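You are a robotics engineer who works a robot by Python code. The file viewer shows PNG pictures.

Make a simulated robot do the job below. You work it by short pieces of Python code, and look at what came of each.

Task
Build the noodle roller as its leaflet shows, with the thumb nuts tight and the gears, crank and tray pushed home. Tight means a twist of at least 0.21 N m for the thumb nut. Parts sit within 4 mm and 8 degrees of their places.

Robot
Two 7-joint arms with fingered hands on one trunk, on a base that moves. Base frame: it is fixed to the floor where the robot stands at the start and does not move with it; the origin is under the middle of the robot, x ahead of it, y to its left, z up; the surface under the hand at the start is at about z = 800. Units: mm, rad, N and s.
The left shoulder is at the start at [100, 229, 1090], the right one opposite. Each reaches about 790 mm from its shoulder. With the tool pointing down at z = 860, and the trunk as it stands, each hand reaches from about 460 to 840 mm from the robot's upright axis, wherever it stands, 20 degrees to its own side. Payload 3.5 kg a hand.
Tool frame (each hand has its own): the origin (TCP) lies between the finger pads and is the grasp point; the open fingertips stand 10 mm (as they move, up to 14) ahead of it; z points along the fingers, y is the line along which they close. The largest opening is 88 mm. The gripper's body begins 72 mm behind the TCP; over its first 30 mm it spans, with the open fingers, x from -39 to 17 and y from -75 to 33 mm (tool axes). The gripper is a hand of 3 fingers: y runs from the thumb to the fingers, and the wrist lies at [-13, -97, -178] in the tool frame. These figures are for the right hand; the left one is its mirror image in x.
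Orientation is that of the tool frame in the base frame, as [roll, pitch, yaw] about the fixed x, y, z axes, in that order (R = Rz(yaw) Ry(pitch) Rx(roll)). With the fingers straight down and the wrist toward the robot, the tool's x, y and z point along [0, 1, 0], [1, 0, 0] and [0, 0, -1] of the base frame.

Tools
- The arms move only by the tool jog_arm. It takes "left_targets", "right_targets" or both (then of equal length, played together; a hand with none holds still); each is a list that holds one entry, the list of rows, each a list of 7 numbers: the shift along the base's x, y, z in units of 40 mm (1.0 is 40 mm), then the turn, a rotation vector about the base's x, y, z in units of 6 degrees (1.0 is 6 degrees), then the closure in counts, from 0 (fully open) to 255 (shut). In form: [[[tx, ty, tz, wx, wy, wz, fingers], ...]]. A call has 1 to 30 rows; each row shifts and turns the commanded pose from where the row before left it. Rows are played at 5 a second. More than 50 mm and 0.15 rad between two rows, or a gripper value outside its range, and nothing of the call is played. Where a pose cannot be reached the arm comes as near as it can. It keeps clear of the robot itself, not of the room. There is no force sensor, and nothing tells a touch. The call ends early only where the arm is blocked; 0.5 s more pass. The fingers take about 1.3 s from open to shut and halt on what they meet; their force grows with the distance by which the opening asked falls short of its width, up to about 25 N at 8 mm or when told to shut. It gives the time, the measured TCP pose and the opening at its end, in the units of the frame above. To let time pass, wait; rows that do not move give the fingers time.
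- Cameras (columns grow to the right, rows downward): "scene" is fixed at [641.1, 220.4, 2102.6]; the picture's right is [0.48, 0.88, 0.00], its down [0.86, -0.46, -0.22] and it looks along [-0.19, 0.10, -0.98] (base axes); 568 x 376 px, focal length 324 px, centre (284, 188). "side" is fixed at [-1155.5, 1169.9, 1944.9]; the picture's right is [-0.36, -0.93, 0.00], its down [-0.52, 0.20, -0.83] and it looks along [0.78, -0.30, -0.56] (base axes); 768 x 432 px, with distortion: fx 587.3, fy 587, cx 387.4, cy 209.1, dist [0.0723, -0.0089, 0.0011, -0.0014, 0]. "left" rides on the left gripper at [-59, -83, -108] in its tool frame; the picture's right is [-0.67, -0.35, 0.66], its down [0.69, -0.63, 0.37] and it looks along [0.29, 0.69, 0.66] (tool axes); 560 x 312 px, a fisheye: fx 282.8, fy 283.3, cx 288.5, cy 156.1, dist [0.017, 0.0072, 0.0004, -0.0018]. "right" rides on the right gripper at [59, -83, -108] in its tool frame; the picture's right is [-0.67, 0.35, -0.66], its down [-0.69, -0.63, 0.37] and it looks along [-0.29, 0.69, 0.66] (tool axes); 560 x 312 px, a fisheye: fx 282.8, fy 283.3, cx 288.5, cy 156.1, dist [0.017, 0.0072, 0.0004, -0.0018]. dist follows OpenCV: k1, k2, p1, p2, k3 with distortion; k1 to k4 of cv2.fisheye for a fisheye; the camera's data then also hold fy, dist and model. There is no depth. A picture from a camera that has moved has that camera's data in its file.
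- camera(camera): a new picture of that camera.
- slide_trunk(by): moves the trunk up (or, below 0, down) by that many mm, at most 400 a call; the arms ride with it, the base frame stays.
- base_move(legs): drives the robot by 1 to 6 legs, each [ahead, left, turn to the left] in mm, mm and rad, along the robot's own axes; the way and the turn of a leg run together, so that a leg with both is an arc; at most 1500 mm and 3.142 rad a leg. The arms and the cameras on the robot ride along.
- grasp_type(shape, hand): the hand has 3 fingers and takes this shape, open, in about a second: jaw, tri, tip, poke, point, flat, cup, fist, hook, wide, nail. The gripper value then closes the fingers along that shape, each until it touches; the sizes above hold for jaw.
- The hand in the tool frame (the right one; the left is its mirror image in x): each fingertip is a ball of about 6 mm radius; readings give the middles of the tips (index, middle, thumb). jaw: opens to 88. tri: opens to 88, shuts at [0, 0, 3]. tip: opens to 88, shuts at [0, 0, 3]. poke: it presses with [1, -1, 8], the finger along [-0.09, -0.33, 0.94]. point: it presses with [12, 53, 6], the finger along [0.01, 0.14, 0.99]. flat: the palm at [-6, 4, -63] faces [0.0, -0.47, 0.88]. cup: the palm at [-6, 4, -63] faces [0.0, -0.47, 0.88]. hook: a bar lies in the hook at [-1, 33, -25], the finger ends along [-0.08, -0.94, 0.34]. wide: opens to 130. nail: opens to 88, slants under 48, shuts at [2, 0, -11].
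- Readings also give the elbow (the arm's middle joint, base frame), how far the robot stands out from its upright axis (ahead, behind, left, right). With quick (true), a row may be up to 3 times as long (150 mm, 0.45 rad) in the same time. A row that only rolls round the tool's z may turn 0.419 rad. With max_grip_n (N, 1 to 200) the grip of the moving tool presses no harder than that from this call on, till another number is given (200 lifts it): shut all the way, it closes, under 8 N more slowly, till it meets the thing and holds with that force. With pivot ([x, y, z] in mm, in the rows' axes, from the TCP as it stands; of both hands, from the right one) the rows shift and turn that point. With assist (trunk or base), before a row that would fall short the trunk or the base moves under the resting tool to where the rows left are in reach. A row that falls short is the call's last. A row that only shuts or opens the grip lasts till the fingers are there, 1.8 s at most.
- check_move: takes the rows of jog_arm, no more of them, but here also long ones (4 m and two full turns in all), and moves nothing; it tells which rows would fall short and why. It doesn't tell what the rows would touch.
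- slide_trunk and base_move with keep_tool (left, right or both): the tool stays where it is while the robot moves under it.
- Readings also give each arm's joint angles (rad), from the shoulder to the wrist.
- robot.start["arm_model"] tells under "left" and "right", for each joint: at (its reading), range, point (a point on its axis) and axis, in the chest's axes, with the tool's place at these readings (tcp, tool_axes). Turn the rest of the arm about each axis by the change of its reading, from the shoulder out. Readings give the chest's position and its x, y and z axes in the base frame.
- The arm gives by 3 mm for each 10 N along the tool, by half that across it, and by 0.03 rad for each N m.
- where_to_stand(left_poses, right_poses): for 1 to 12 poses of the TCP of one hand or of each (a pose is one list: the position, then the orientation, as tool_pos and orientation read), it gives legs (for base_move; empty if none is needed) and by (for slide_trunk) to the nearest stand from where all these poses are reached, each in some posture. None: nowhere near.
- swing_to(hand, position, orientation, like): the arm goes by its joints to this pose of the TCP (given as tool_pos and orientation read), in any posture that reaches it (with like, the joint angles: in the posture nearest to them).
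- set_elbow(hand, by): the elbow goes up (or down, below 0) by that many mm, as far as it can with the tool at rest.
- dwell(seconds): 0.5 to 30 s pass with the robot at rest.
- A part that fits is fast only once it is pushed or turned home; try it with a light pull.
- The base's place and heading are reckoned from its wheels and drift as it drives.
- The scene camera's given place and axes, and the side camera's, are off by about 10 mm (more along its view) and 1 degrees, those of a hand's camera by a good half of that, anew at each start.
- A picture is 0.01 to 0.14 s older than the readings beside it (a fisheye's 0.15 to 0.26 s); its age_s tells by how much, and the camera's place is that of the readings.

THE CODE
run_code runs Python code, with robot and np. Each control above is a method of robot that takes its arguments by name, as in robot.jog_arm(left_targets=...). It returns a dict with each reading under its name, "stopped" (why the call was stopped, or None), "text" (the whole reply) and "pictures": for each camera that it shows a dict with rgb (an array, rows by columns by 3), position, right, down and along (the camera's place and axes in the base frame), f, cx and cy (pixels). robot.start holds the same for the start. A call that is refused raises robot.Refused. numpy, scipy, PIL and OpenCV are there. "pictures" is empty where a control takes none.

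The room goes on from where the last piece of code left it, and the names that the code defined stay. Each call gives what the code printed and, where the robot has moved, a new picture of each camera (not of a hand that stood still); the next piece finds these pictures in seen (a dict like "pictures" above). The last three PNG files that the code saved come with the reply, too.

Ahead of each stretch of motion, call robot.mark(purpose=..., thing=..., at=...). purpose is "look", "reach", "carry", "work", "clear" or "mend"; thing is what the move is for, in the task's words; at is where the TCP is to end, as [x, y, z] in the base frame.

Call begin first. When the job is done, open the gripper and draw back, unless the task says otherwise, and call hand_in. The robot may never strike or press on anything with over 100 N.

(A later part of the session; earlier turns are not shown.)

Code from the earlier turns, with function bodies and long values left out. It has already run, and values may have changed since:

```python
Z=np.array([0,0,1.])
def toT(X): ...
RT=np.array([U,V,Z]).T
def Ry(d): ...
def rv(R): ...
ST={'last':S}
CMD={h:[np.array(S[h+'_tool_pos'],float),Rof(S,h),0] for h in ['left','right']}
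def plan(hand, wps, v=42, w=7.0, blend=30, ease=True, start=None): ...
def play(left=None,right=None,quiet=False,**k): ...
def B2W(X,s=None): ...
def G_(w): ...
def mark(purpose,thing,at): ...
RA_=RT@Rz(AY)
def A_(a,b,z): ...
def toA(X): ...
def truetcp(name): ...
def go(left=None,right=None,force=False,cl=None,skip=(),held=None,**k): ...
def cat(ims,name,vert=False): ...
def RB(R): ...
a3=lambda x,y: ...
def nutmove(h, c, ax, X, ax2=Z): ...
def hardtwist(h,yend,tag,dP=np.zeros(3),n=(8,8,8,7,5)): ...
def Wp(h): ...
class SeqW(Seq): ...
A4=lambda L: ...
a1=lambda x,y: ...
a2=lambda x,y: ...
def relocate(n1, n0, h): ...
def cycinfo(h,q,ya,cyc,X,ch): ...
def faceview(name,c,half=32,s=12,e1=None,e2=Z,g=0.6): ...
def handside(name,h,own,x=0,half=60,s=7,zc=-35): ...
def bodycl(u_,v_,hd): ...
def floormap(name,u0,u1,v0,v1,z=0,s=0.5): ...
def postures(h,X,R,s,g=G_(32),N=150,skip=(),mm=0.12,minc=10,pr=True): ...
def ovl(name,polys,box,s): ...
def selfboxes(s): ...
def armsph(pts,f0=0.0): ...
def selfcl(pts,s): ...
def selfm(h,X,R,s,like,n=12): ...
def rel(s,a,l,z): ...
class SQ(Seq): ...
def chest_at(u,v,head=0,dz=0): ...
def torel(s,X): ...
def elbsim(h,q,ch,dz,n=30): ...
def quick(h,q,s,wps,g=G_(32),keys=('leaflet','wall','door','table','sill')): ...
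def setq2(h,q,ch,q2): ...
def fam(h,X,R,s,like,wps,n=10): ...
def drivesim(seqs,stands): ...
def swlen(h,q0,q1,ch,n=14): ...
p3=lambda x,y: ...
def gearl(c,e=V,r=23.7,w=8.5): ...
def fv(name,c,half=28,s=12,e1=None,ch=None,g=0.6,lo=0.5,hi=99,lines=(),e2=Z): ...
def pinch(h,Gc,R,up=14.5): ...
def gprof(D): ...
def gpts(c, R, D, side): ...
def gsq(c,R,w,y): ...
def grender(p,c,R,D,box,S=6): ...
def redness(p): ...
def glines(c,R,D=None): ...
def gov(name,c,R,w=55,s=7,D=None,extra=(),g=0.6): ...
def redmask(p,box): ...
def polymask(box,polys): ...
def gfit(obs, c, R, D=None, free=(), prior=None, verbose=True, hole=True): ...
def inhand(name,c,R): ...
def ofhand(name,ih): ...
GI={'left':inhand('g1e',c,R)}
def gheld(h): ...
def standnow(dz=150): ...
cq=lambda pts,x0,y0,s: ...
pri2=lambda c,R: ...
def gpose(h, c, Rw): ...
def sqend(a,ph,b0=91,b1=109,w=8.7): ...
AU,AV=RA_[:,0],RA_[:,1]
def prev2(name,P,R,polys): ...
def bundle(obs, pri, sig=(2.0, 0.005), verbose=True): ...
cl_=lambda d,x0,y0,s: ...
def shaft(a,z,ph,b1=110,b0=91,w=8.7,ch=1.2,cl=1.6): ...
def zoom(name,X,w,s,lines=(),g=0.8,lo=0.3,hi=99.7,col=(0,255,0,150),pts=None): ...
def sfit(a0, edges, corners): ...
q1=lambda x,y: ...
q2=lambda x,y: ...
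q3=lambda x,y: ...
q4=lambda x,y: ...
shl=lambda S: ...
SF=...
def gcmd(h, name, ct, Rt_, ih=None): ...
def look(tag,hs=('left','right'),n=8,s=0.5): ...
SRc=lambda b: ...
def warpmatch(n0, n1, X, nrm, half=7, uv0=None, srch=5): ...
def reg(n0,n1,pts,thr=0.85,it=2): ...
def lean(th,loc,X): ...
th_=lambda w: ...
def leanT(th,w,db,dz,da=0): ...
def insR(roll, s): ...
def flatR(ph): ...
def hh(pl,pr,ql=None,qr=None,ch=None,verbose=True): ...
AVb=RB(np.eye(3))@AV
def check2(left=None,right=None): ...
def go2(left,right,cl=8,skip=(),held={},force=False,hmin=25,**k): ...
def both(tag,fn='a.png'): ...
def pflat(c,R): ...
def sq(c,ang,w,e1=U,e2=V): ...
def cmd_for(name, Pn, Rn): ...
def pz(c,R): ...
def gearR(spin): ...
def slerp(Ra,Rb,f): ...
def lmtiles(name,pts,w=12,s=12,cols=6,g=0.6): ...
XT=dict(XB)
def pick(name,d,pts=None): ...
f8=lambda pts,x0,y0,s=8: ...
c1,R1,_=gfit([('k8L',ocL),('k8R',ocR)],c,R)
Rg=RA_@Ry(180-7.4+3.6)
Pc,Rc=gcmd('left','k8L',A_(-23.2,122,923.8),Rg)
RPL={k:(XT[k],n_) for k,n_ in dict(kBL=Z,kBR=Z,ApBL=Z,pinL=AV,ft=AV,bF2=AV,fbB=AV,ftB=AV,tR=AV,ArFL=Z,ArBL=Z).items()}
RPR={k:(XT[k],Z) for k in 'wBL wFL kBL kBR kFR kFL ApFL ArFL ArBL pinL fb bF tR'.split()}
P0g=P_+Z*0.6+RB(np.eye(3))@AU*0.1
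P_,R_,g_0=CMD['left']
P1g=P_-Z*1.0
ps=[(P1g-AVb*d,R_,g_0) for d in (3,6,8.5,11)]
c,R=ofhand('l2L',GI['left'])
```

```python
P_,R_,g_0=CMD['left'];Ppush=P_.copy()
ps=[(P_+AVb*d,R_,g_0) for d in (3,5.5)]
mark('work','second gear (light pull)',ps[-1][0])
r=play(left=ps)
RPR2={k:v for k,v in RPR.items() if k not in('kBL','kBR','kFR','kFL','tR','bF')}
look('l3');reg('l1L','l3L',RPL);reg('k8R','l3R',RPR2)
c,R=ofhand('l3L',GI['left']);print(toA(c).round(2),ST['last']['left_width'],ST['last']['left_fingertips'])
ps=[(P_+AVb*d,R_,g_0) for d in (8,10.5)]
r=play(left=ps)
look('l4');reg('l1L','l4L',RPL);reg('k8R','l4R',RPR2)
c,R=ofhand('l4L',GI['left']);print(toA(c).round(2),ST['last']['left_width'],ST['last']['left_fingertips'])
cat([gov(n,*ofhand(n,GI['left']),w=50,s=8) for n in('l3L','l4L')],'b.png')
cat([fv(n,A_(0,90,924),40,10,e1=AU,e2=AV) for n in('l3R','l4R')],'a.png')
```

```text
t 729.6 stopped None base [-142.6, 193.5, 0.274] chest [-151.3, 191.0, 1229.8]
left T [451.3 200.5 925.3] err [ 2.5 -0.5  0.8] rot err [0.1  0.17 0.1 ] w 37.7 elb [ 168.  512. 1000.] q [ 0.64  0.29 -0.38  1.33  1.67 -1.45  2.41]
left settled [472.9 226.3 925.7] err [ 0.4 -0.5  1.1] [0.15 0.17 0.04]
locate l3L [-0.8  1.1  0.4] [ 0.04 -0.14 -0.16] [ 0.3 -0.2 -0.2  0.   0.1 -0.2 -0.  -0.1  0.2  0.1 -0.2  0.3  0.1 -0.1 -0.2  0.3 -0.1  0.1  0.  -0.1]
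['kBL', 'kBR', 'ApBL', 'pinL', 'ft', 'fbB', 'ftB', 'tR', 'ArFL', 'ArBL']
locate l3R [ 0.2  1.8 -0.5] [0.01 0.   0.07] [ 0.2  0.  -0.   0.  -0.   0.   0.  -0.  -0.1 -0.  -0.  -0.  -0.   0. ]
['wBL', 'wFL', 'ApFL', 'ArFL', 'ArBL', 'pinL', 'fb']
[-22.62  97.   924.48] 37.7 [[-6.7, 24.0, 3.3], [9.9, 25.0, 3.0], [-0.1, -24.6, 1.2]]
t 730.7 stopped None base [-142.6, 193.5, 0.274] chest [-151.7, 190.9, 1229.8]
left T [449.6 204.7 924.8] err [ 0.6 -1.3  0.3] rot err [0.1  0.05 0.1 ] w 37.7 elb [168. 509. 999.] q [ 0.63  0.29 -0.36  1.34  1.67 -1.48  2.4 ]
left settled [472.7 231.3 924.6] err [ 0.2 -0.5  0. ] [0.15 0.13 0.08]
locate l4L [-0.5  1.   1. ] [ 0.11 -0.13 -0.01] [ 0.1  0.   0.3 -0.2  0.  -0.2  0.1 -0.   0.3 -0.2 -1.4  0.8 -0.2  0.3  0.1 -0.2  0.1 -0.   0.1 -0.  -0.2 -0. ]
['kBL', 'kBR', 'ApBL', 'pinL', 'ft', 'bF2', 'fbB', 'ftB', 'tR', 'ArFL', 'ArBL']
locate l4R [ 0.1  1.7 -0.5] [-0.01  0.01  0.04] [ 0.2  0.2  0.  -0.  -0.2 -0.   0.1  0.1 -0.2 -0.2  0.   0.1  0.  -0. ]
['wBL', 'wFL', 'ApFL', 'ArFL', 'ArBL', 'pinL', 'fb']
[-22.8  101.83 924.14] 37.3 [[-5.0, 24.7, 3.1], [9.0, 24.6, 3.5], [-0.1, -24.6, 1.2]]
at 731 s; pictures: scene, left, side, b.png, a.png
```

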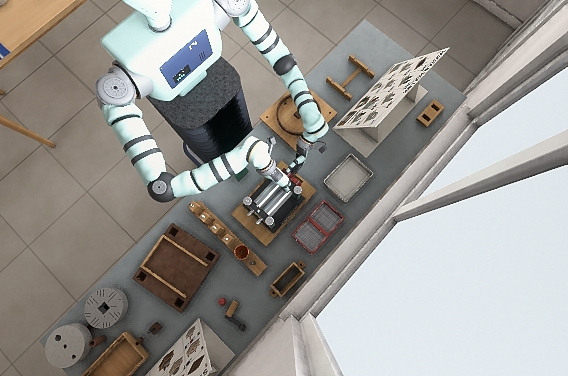

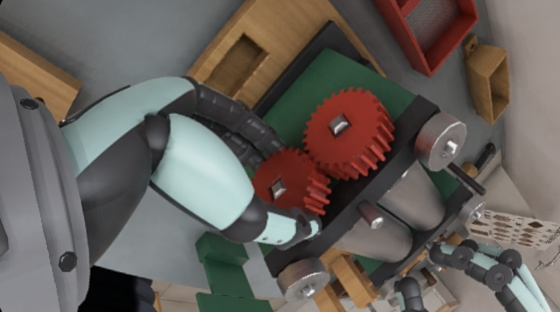

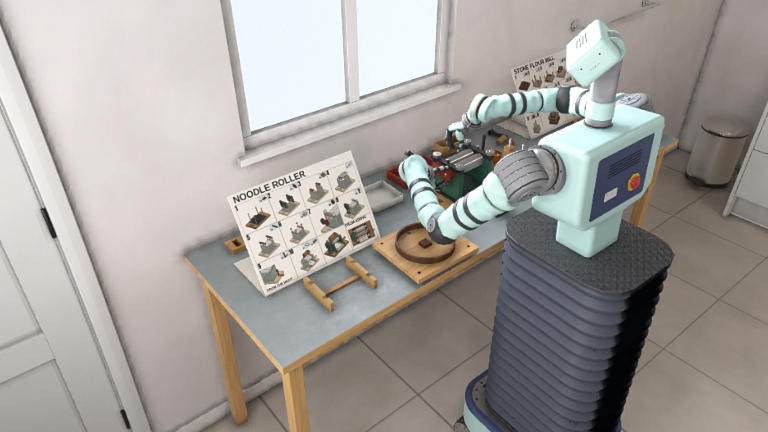

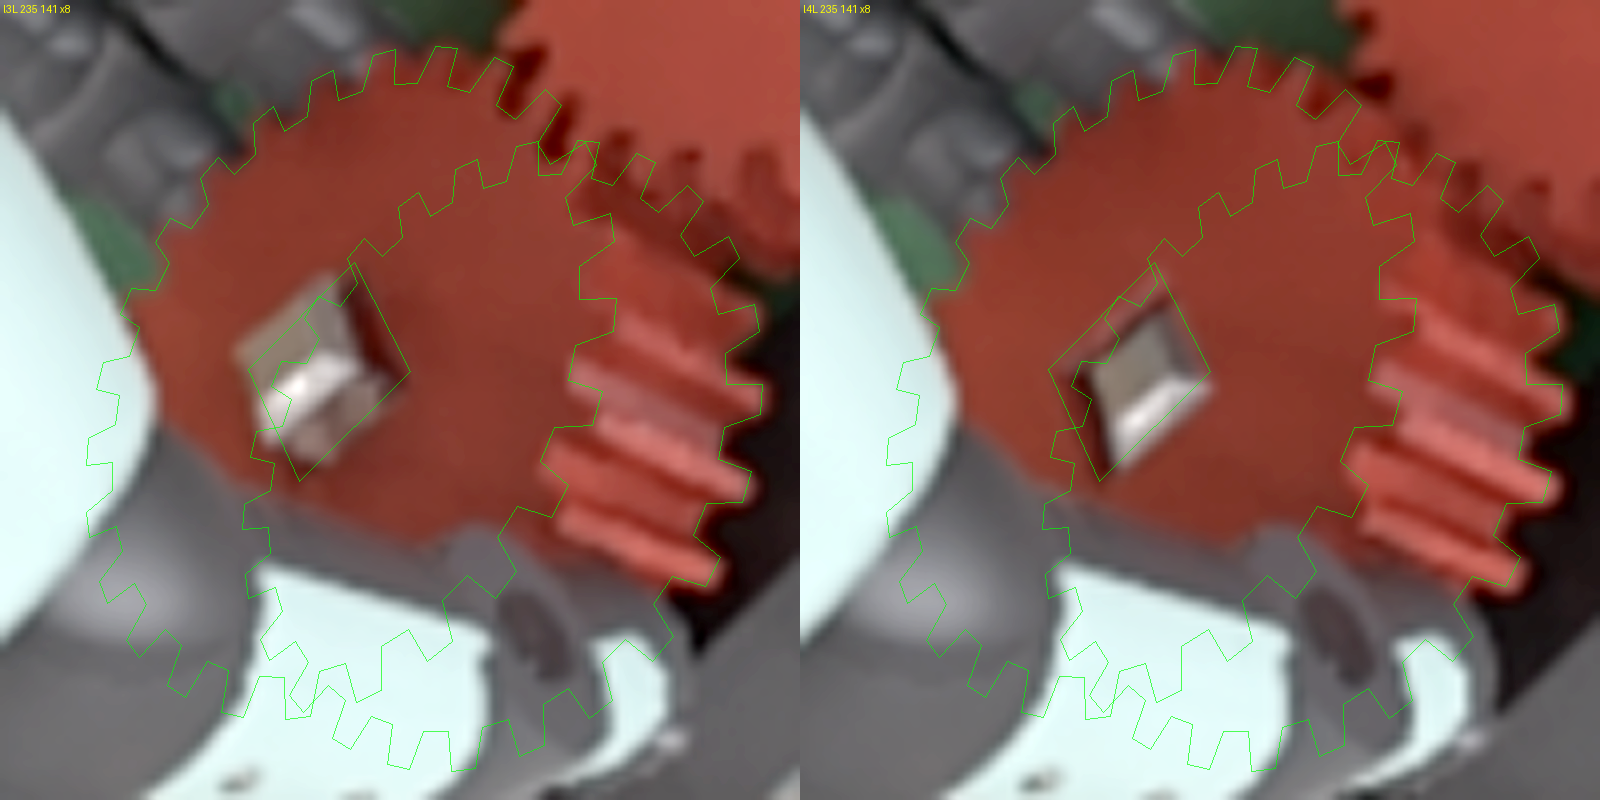

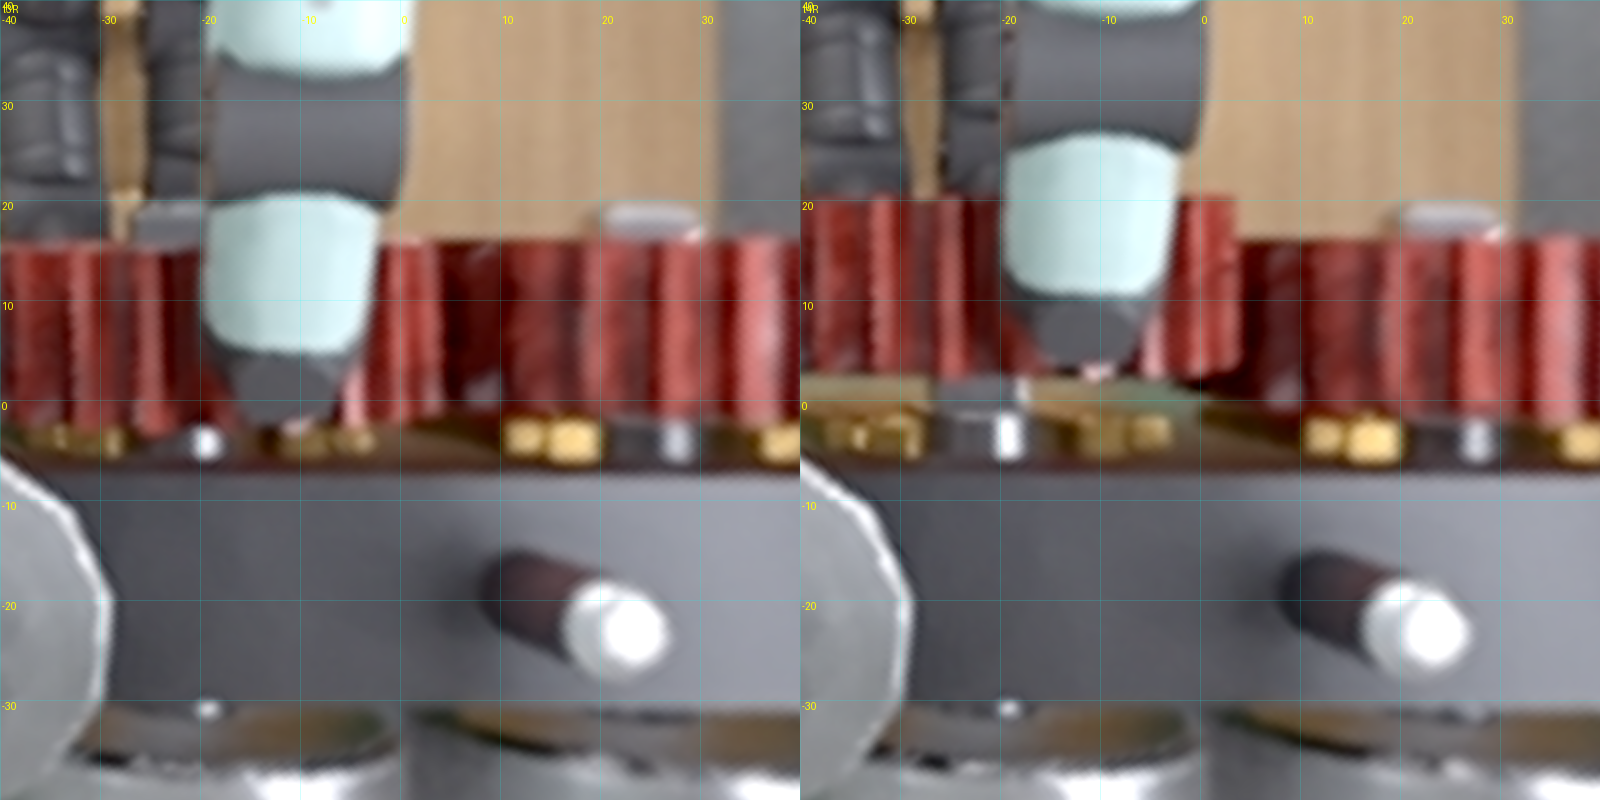

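```python
P_,R_,g_0=CMD['left'];AUb=RB(np.eye(3))@AU
Pp=Ppush-AUb*0.7
ps=[(Pp+AVb*d,R_,g_0) for d in (6,2,-1,-3,-5)]
mark('work','second gear (push home)',ps[-1][0])
r=play(left=ps)
look('l5');reg('l2L','l5L',RPL);reg('k8R','l5R',RPR2)
c,R=ofhand('l5L',GI['left']);print(toA(c).round(2),ST['last']['left_width'],ST['last']['left_fingertips'])
cat([gov(n,*ofhand(n,GI['left']),w=50,s=8) for n in('l2L','l5L')],'b.png')
cat([fv(n,A_(-10,90,924),40,10,e1=AU,e2=AV) for n in('l2R','l5R')],'a.png')
```

```text
t 732.6 stopped None base [-142.7, 193.6, 0.274] chest [-151.2, 193.4, 1229.6]
left T [450.  195.8 924.8] err [2.1 5.3 0.3] rot err [-0.02  0.22  0.49] w 37.5 elb [ 171.  502. 1000.] q [ 0.64  0.27 -0.37  1.33  1.64 -1.46  2.41]
left settled [473.2 221.8 924.5] err [ 1.4  5.4 -0. ] [0.04 0.1  0.23]
locate l5L [-0.6  0.7  0.8] [ 0.12 -0.18 -0.08] [-0.2  0.5  0.  -0.3  0.   0.   0.2 -0.   0.1  0.2 -4.3 -1.   0.2  0.  -0.   0.  -0.   0.2  0.4  0.   0.2  0. ]
['kBL', 'kBR', 'ApBL', 'pinL', 'ft', 'bF2', 'fbB', 'ftB', 'tR', 'ArFL', 'ArBL']
locate l5R [ 1.4 -0.3 -0.6] [ 0.02  0.03 -0.03] [ 0.2  0.   0.   0.1 -0.2 -0.2  0.1  0.  -0.2 -0.   0.1 -0.   0.   0.1]
['wBL', 'wFL', 'ApFL', 'ArFL', 'ArBL', 'pinL', 'fb']
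[-22.45  91.96 923.94] 37.4 [[-5.0, 24.7, 3.1], [9.0, 24.6, 3.5], [0.2, -25.7, 2.6]]
at 733 s; pictures: scene, left, side, b.png, a.png
```

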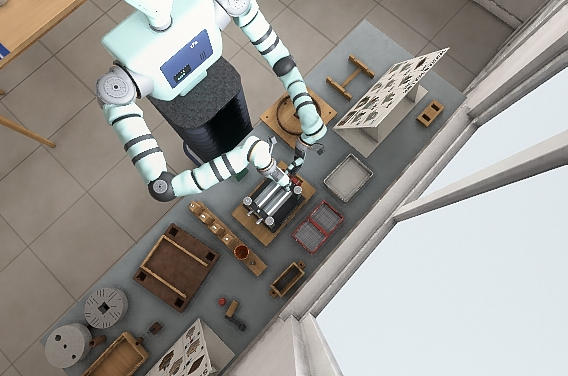

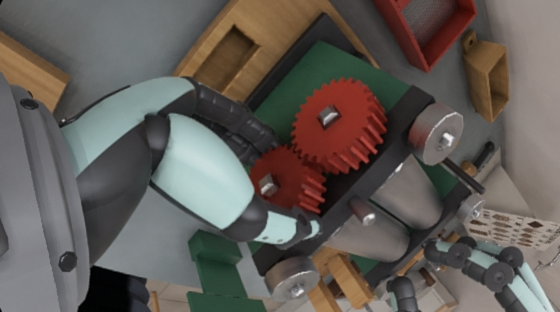

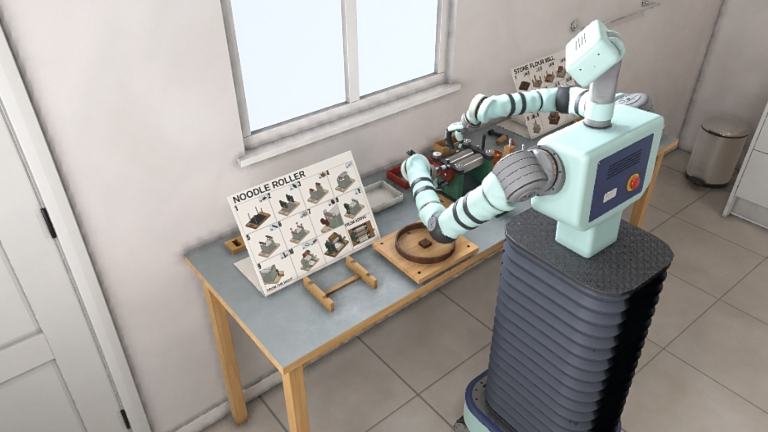

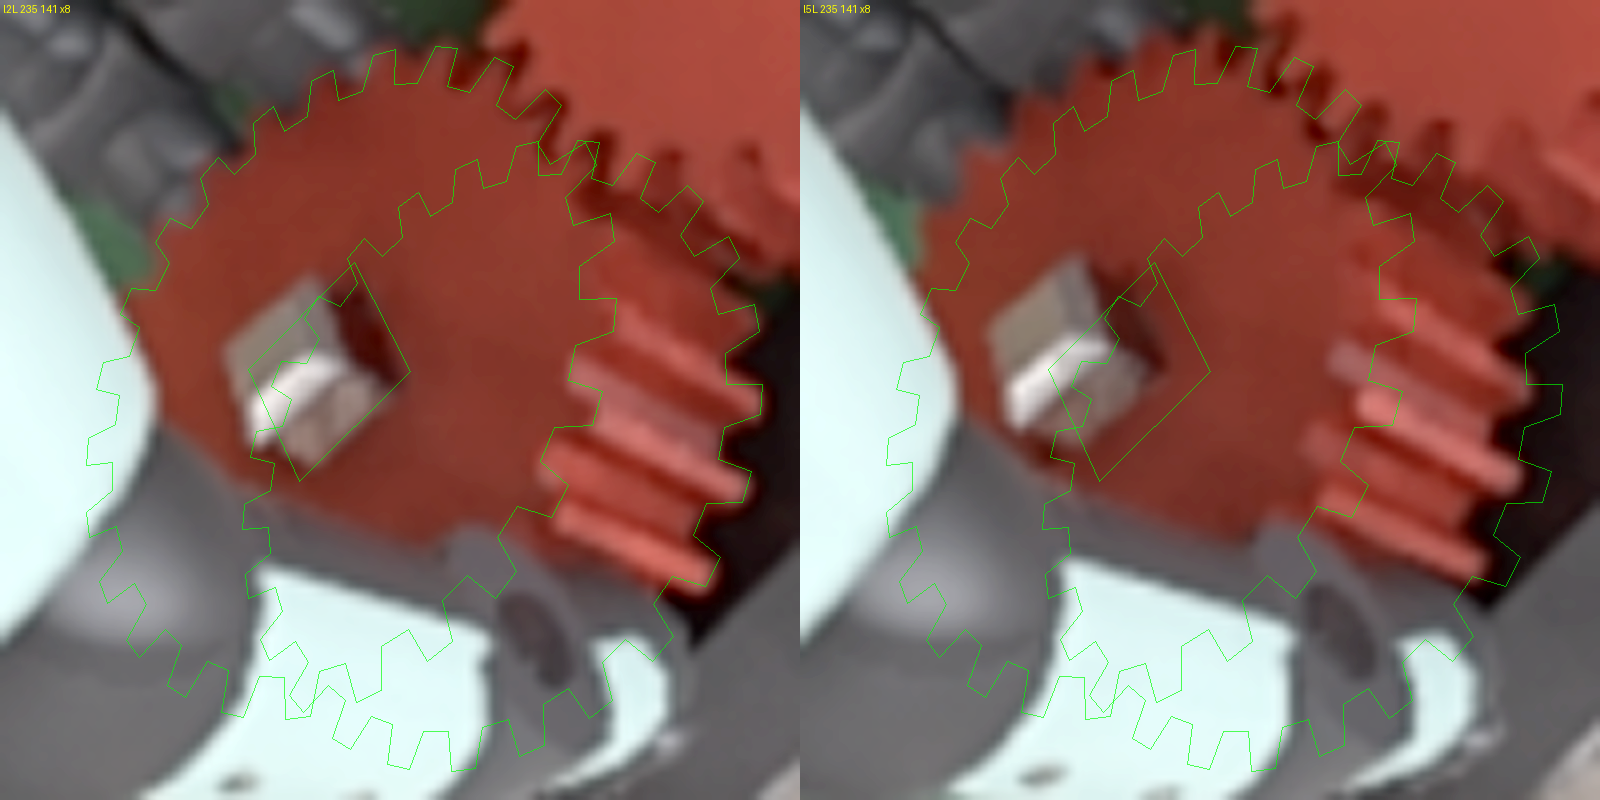

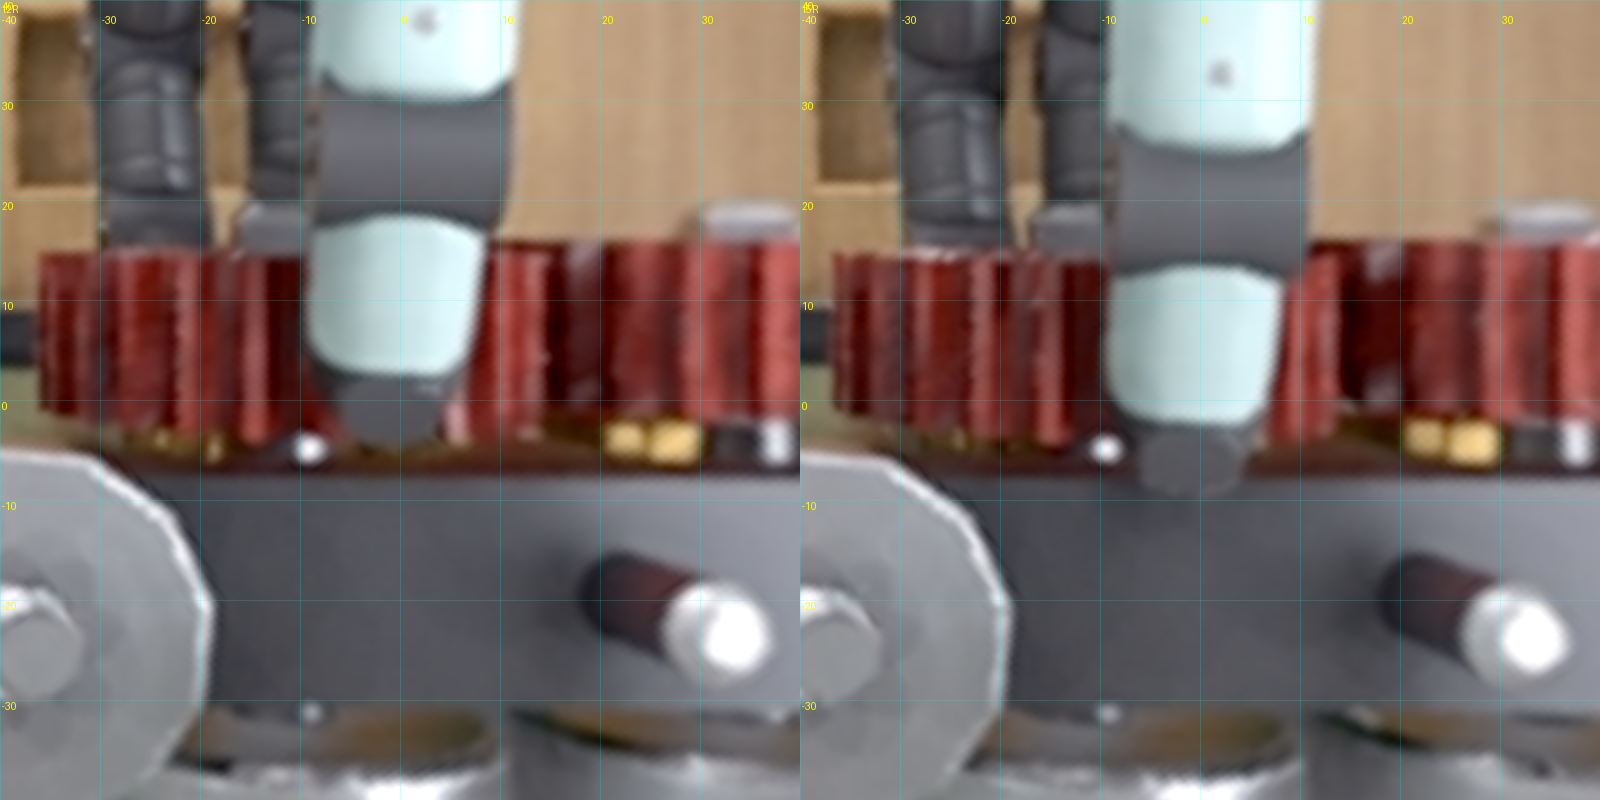

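```python
P_,R_,g_0=CMD['left'];Ppush2=P_.copy()
ps=[(P_+AVb*d,R_,g_0) for d in (3.5,7,9.5,11)]
mark('work','second gear (light pull)',ps[-1][0])
r=play(left=ps)
look('l6');reg('l2L','l6L',RPL);reg('k8R','l6R',RPR2)
c,R=ofhand('l6L',GI['left']);print(toA(c).round(2),ST['last']['left_width'],ST['last']['left_fingertips'])
cat([gov(n,*ofhand(n,GI['left']),w=50,s=8) for n in('l5L','l6L')],'b.png')
cat([fv(n,A_(-10,90,924),40,10,e1=AU,e2=AV) for n in('l5R','l6R')],'a.png')
```

```text
t 734.1 stopped None base [-142.6, 193.4, 0.274] chest [-149.6, 192.6, 1230.4]
left T [448.8 200.8 925.4] err [ 0.6 -0.7  0.9] rot err [0.1  0.11 0.1 ] w 37.0 elb [165. 505. 996.] q [ 0.63  0.28 -0.37  1.34  1.66 -1.47  2.41]
left settled [470.9 226.7 926. ] err [-0.9 -0.6  1.5] [ 0.14 -0.01  0.04]
locate l6L [ 0.5  0.6 -0.5] [ 0.09 -0.22 -0.23] [-0.2  0.1  0.3 -0.6 -0.2  0.  -0.3 -0.  -0.4  0.2  2.1 -0.   0.3  0.3 -0.2 -0.  -0.2 -0.1  0.1  0.   0.1 -0. ]
['kBL', 'kBR', 'ApBL', 'pinL', 'ft', 'bF2', 'fbB', 'ftB', 'tR', 'ArFL', 'ArBL']
locate l6R [ 1.2 -0.3 -1.1] [0.08 0.04 0.07] [-0.   0.1  0.  -0.1  0.   0.1  0.   0.  -0.  -0.  -0.  -0.   0.  -0.1]
['wBL', 'wFL', 'ApFL', 'ArFL', 'ArBL', 'pinL', 'fb']
[-23.36  96.75 924.13] 36.9 [[-5.0, 24.7, 3.1], [9.0, 24.6, 3.5], [0.4, -25.0, 2.9]]
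at 735 s; pictures: scene, left, side, b.png, a.png
```

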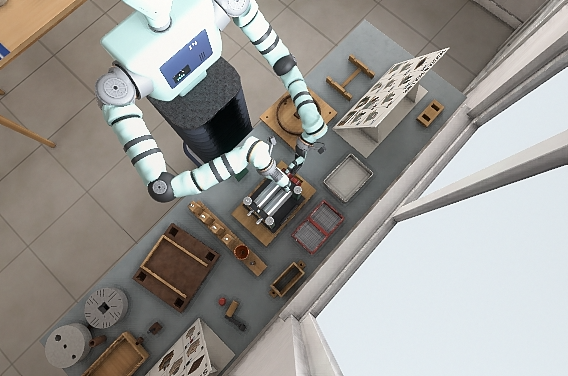

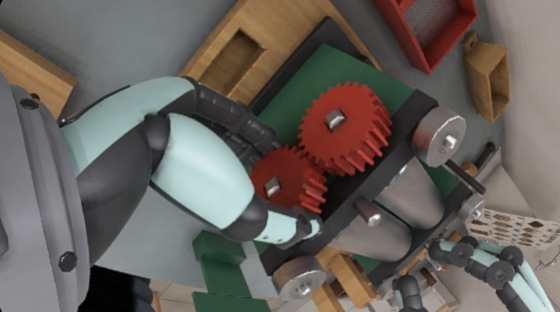

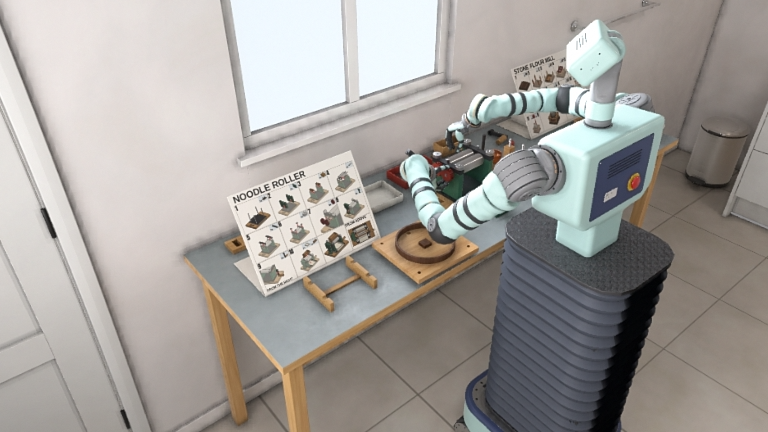

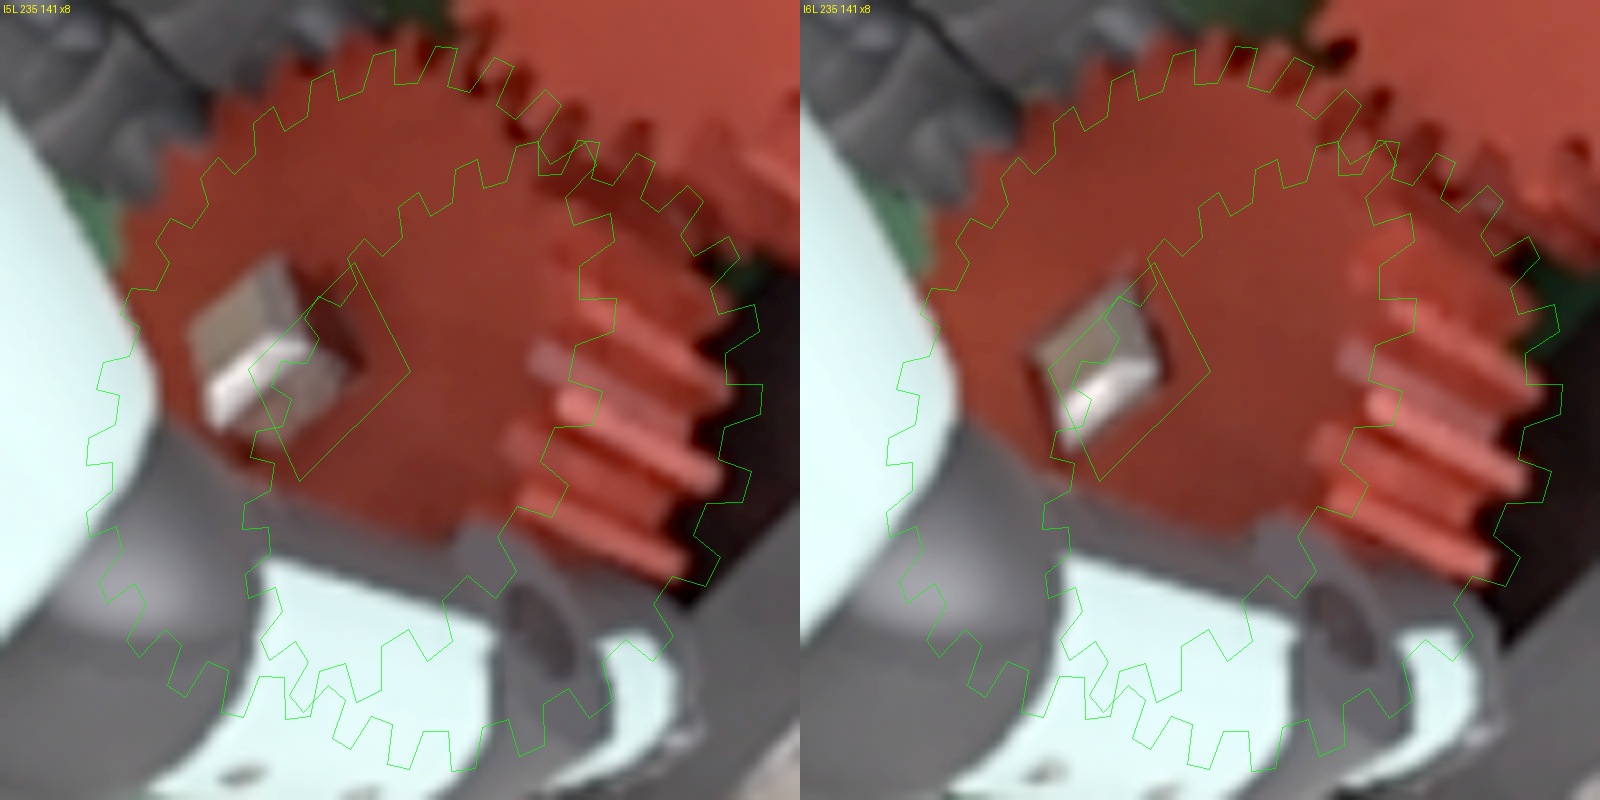

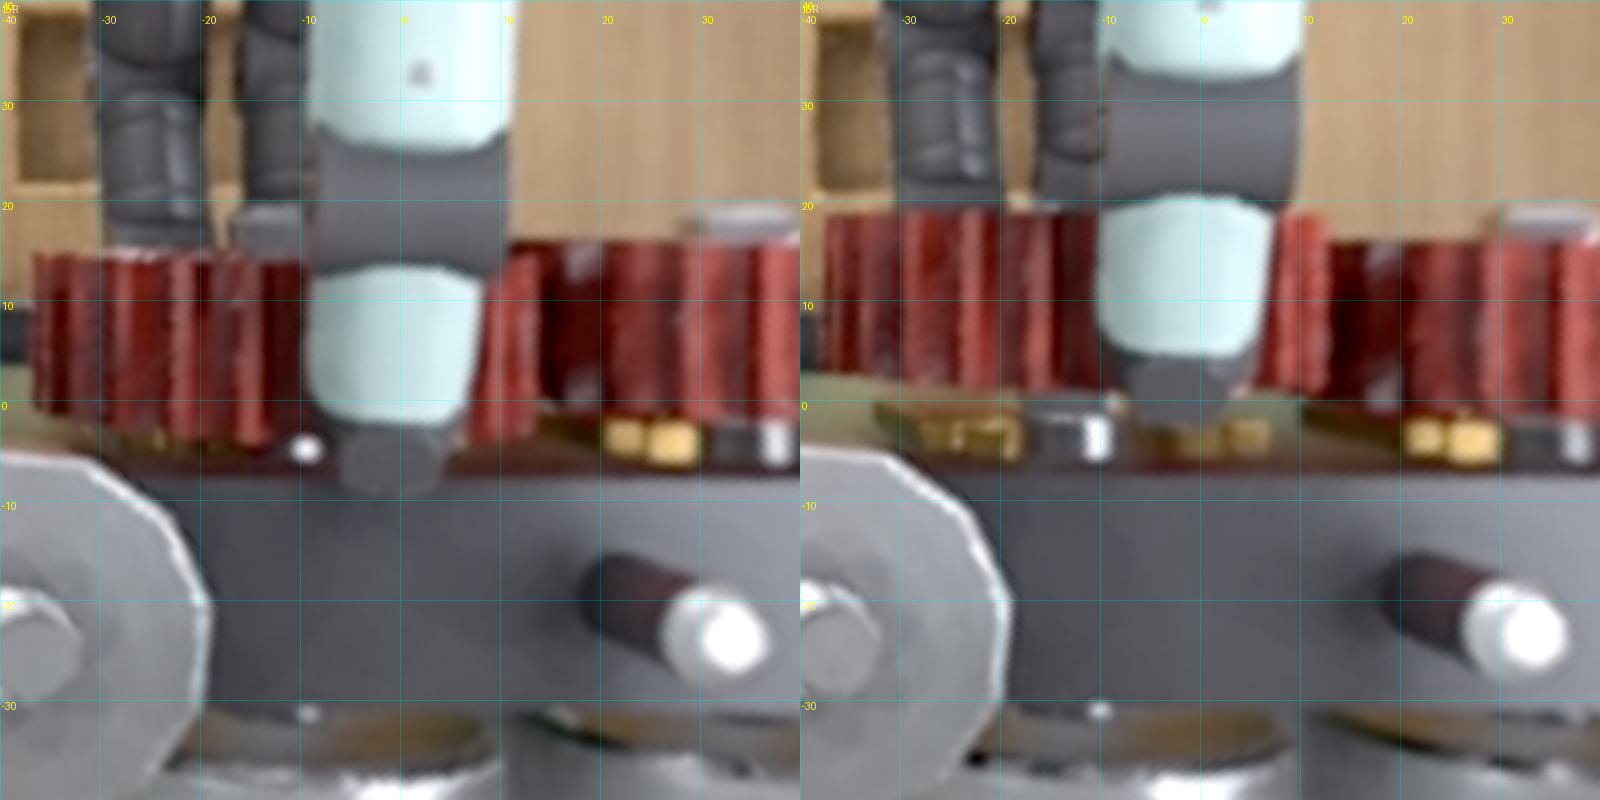

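```python
P_,R_,g_0=CMD['left']
ps=[(P_-AVb*d,R_,g_0) for d in (3,5.5,7)]+[(P_-AVb*7,R_,G_(44)),(P_-AVb*6,R_,G_(54))]
mark('work','second gear (push home)',ps[-1][0])
r=play(left=ps)
look('l7');reg('l2L','l7L',RPL);reg('k8R','l7R',RPR2)
print(toA(truetcp('l7L')[0]).round(1),toA(Wp('left')[0]).round(1),ST['last']['left_width'],ST['last']['left_fingertips'])
cat([fv(n,A_(-10,90,924),40,10,e1=AU,e2=AV) for n in('l5R','l7R')],'a.png')
```

```text
t 736.5 stopped None base [-142.6, 193.5, 0.274] chest [-149.5, 192.4, 1230.4]
left T [448.8 195.  924.7] err [ 0.8 -0.5  0.2] rot err [0.1  0.17 0.1 ] w 55.5 elb [ 172.  507. 1001.] q [ 0.64  0.27 -0.38  1.33  1.65 -1.46  2.41]
left settled [472.6 220.5 925.7] err [ 0.7 -0.8  1.1] [0.05 0.16 0.12]
locate l7L [-0.7  1.8  0.3] [ 0.05 -0.03 -0.1 ] [-0.3  0.5 -0.1  0.  -0.1  0.   0.  -0.  -0.5 -1.9  0.4 -0.2 -0.  -0.  -0.   0.2  0.3  0.3  0.3 -0.1]
['kBL', 'kBR', 'ApBL', 'pinL', 'ft', 'fbB', 'ftB', 'tR', 'ArFL', 'ArBL']
locate l7R [ 1.1 -0.  -1.1] [0.07 0.06 0.05] [ 0.2  0.  -0.   0.  -0.   0.   0.  -0.  -0.1  0.  -0.  -0.  -0.  -0. ]
['wBL', 'wFL', 'ApFL', 'ArFL', 'ArBL', 'pinL', 'fb']
[-20.1  95.8 926.1] [-20.2  94.9 924.5] 55.3 [[-5.1, 32.7, 3.1], [8.8, 32.3, 3.3], [-0.3, -34.2, 2.8]]
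at 737 s; pictures: scene, left, side, a.png
```

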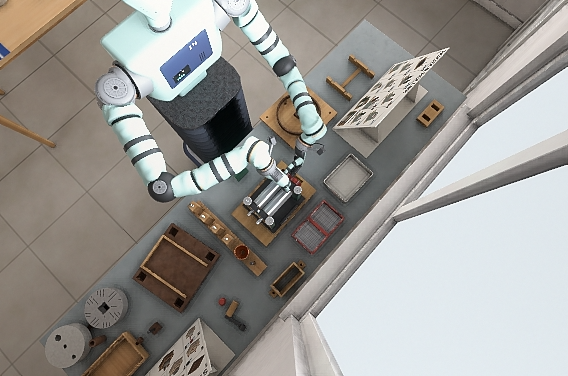

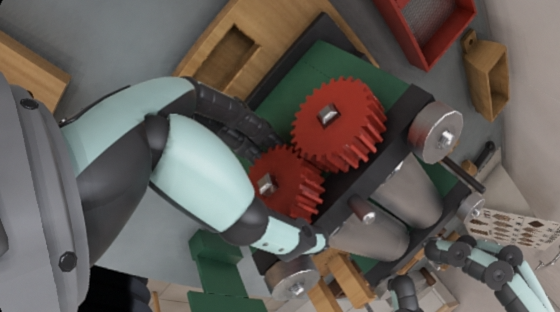

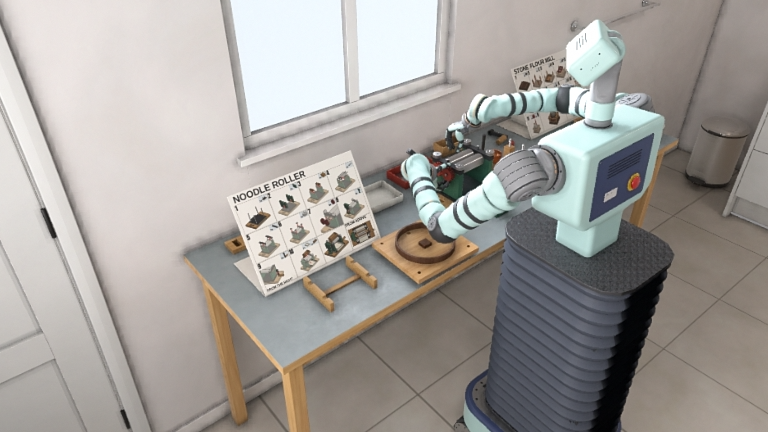

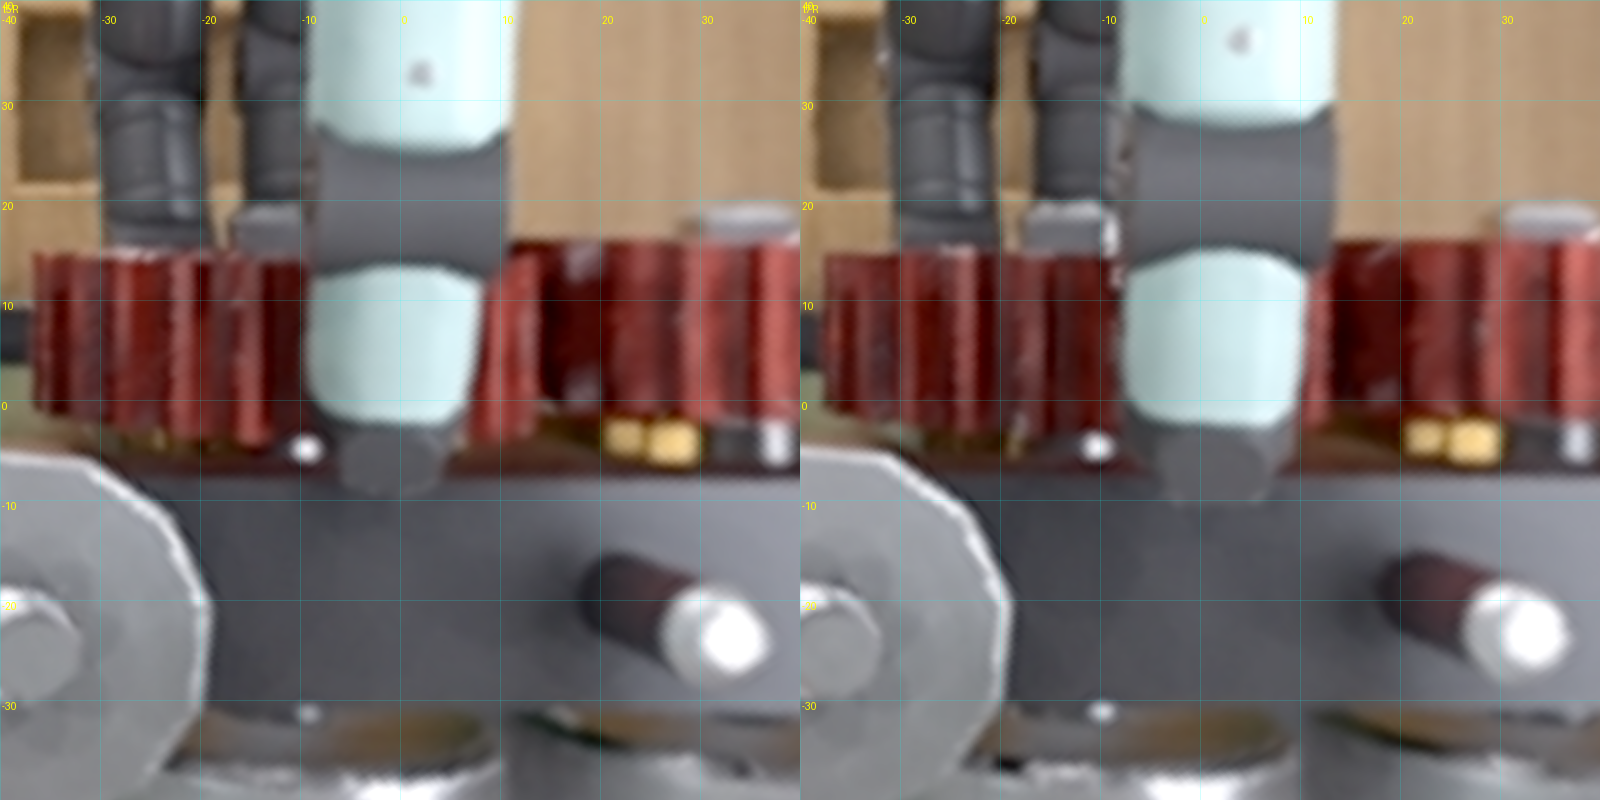

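```python
P_,R_,g_0=CMD['left']
Pa,Ra=cmd_for('l7L',A_(24.7,122,924.3),truetcp('l7L')[1])
ps=plan('left',[(P_+AVb*24,None,None),(Pa+AVb*2,None,G_(17)),(Pa,None,G_(17))],v=16,blend=6)
ps+=[(Pa-AVb*d,R_,G_(17)) for d in (4,7.5,10.5,13)]
print(len(ps),[ (toA(B2W(p[0])).round(0),round(88-p[2]/255*88)) for p in ps])
mark('work','rear gear (push home)',ps[-1][0])
r=go(left=ps,skip=('gearR','rollF2','rollR2','capL','frameL'),force=True)
look('l8');reg('l2L','l8L',RPL);reg('k8R','l8R',RPR2)
print(toA(truetcp('l8L')[0]).round(1),toA(Wp('left')[0]).round(1),ST['last']['left_width'],ST['last']['left_fingertips'])
cat([fv(n,A_(10,100,924),40,10,e1=AU,e2=AV) for n in('l7R','l8R')],'a.png')
```

```text
10 [(array([-20., 103., 925.]), 54), (array([-20., 116., 925.]), 54), (array([ -8., 120., 924.]), 44), (array([  6., 121., 923.]), 32), (array([ 20., 123., 923.]), 21), (array([ 25., 121., 923.]), 17), (array([ 25., 117., 923.]), 17), (array([ 25., 114., 923.]), 17), (array([ 25., 111., 923.]), 17), (array([ 25., 108., 923.]), 17)]
left ok rows 10 min margin 0.61 j7 row 0 err 0.1 camgap 102 max dq 0.09 elbow zmin 999 end elb [ 217.  506. 1026.] q [ 0.78  0.25 -0.32  1.05  1.71 -1.46  2.25]
  clear: [('nutFL', (14, 'thumb', 0)), ('nutBL', (19, 'thumb', 9)), ('pinL', (22, 'thumb', 0)), ('rod-5474', (26, 'fing', 0))]
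t 739.5 stopped None base [-142.7, 193.6, 0.275] chest [-150.7, 193.1, 1229.5]
left T [493.8 213.2 921.7] err [ 0.7  5.5 -1. ] rot err [-0.02  0.17  0.2 ] w 16.2 elb [ 201.  493. 1023.] q [ 0.77  0.26 -0.33  1.06  1.72 -1.46  2.26]
left settled [516.8 241.  920.7] err [ 0.5  5.9 -2.1] [0.06 0.21 0.25]
locate l8L [-0.8 -0.4  1.1] [ 0.08 -0.13 -0.21] [-0.8  0.3  0.2  0.1 -0.  -0.2  0.5 -0.2]
['kBL', 'ApBL', 'pinL', 'fbB']
locate l8R [ 0.7  0.1 -0.2] [0.06 0.01 0.01] [ 0.1  0.   0.1 -0.2 -0.  -0.   0.  -0.   0.  -0.  -0.2  0.3]
['wFL', 'ApFL', 'ArFL', 'ArBL', 'pinL', 'fb']
[ 24.3 113.4 922. ] [ 24.6 108.1 922.7] 16.6 [[-5.7, 14.3, 3.4], [9.4, 12.9, 3.0], [0.1, -15.9, 2.7]]
at 740 s; pictures: scene, left, side, a.png
```

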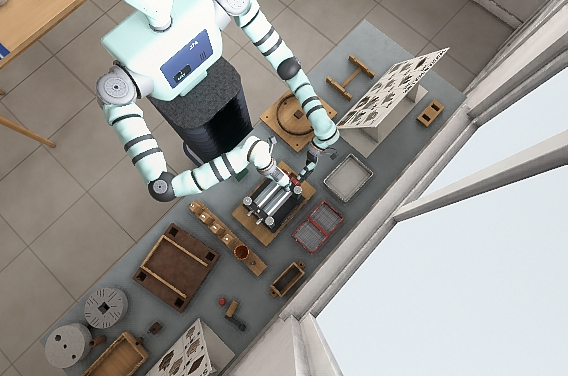

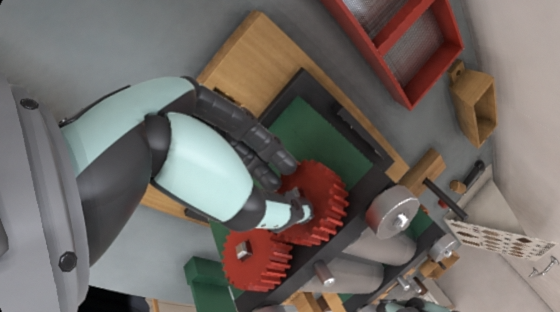

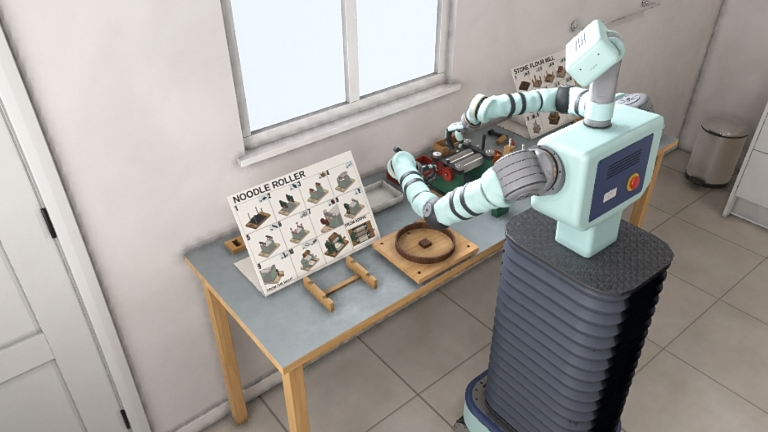

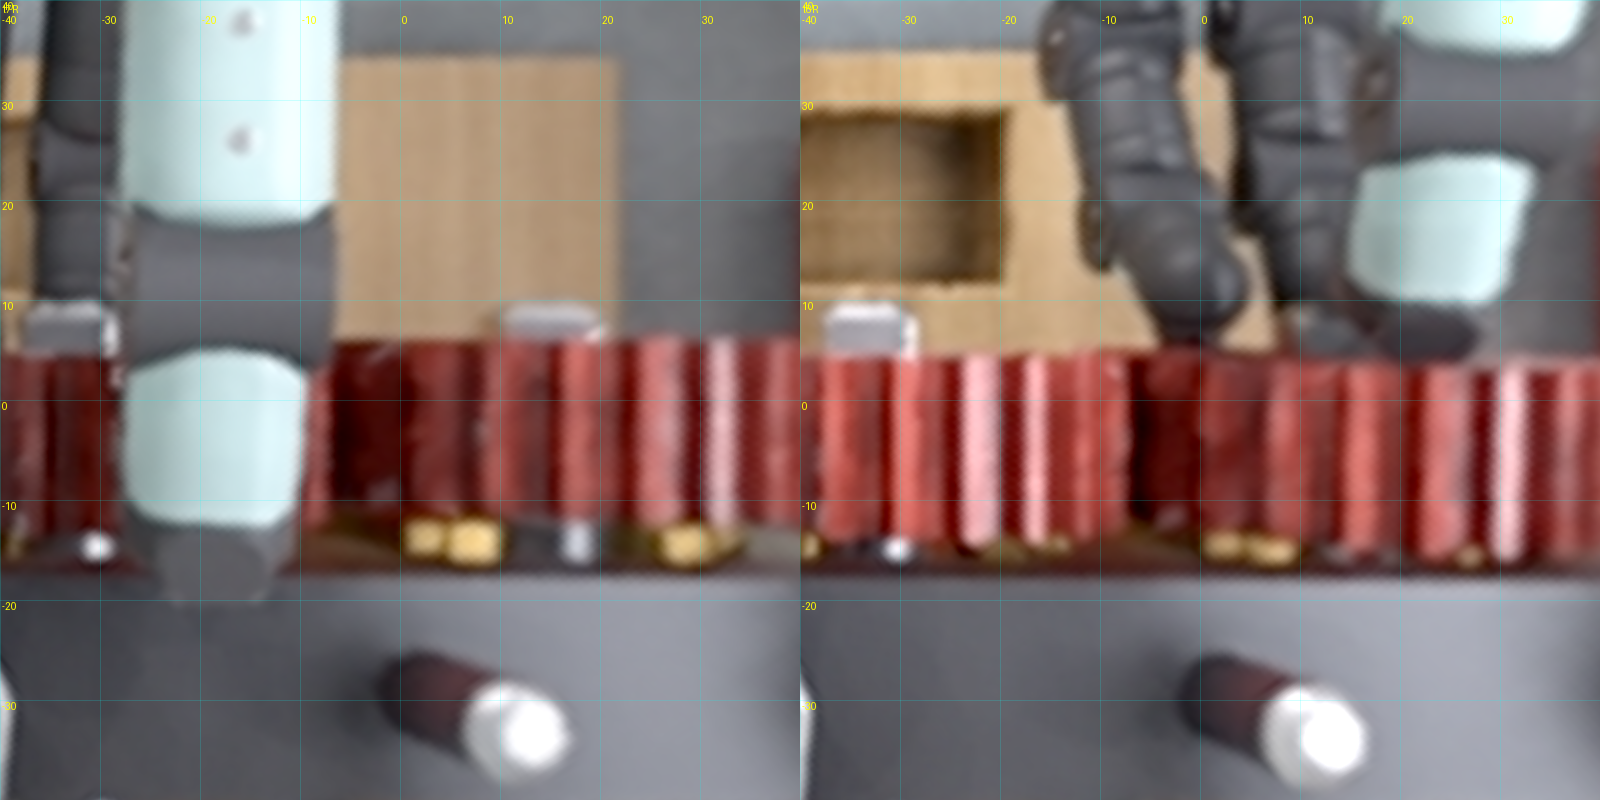

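```python
P_,R_,g_0=CMD['left']
ps=[(P_-AVb*d,R_,g_0) for d in (2,3.5,3.5)]
r=play(left=ps)
ps=[(P_+AVb*d,R_,g_0) for d in (-1,2,4,5.5,7,10,14)]
r2=play(left=ps)
look('l9');reg('l2L','l9L',RPL);reg('k8R','l9R',RPR2)
print(toA(truetcp('l9L')[0]).round(1),toA(Wp('left')[0]).round(1),ST['last']['left_width'],ST['last']['left_fingertips'])
cat([fv(n,A_(10,100,924),40,10,e1=AU,e2=AV) for n in('l7R','l9R')],'a.png')
```

```text
t 741.1 stopped None base [-142.7, 193.6, 0.274] chest [-151.9, 193.4, 1230.8]
left T [493.3 210.7 924.8] err [0.3 6.4 2.1] rot err [-0.08  0.11  0.25] w 15.2 elb [ 203.  495. 1024.] q [ 0.78  0.26 -0.34  1.06  1.72 -1.46  2.26]
t 743.0 stopped None base [-142.6, 193.5, 0.274] chest [-150.0, 191.6, 1230.2]
left T [494.9 221.5 923.7] err [ 1.6 -0.2  1. ] rot err [0.1  0.17 0.21] w 16.0 elb [ 198.  500. 1027.] q [ 0.76  0.29 -0.33  1.08  1.74 -1.48  2.26]
left settled [517.3 249.5 925. ] err [0.9 0.4 2.2] [ 0.09  0.04 -0.03]
locate l9L [-0.4  0.3 -1.4] [ 0.06 -0.3  -0.09] [-0.8  1.1  0.4  0.1  0.2 -0.6 -0.4  0.2  0.4 -0.4]
['kBL', 'ApBL', 'pinL', 'ft', 'fbB']
locate l9R [-0.6  1.2 -0.4] [-0.01 -0.03 -0.01] [ 0.1 -0.  -0.2 -0.1  0.   0.  -0.  -0.  -0.  -0.   0.1  0.2]
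['wFL', 'ApFL', 'ArFL', 'ArBL', 'pinL', 'fb']
[ 24.7 122.9 923.8] [ 24.6 122.1 922.7] 16.0 [[-5.1, 14.3, 3.6], [9.3, 14.3, 4.1], [0.2, -15.0, 1.9]]
at 744 s; pictures: scene, left, side, a.png
```

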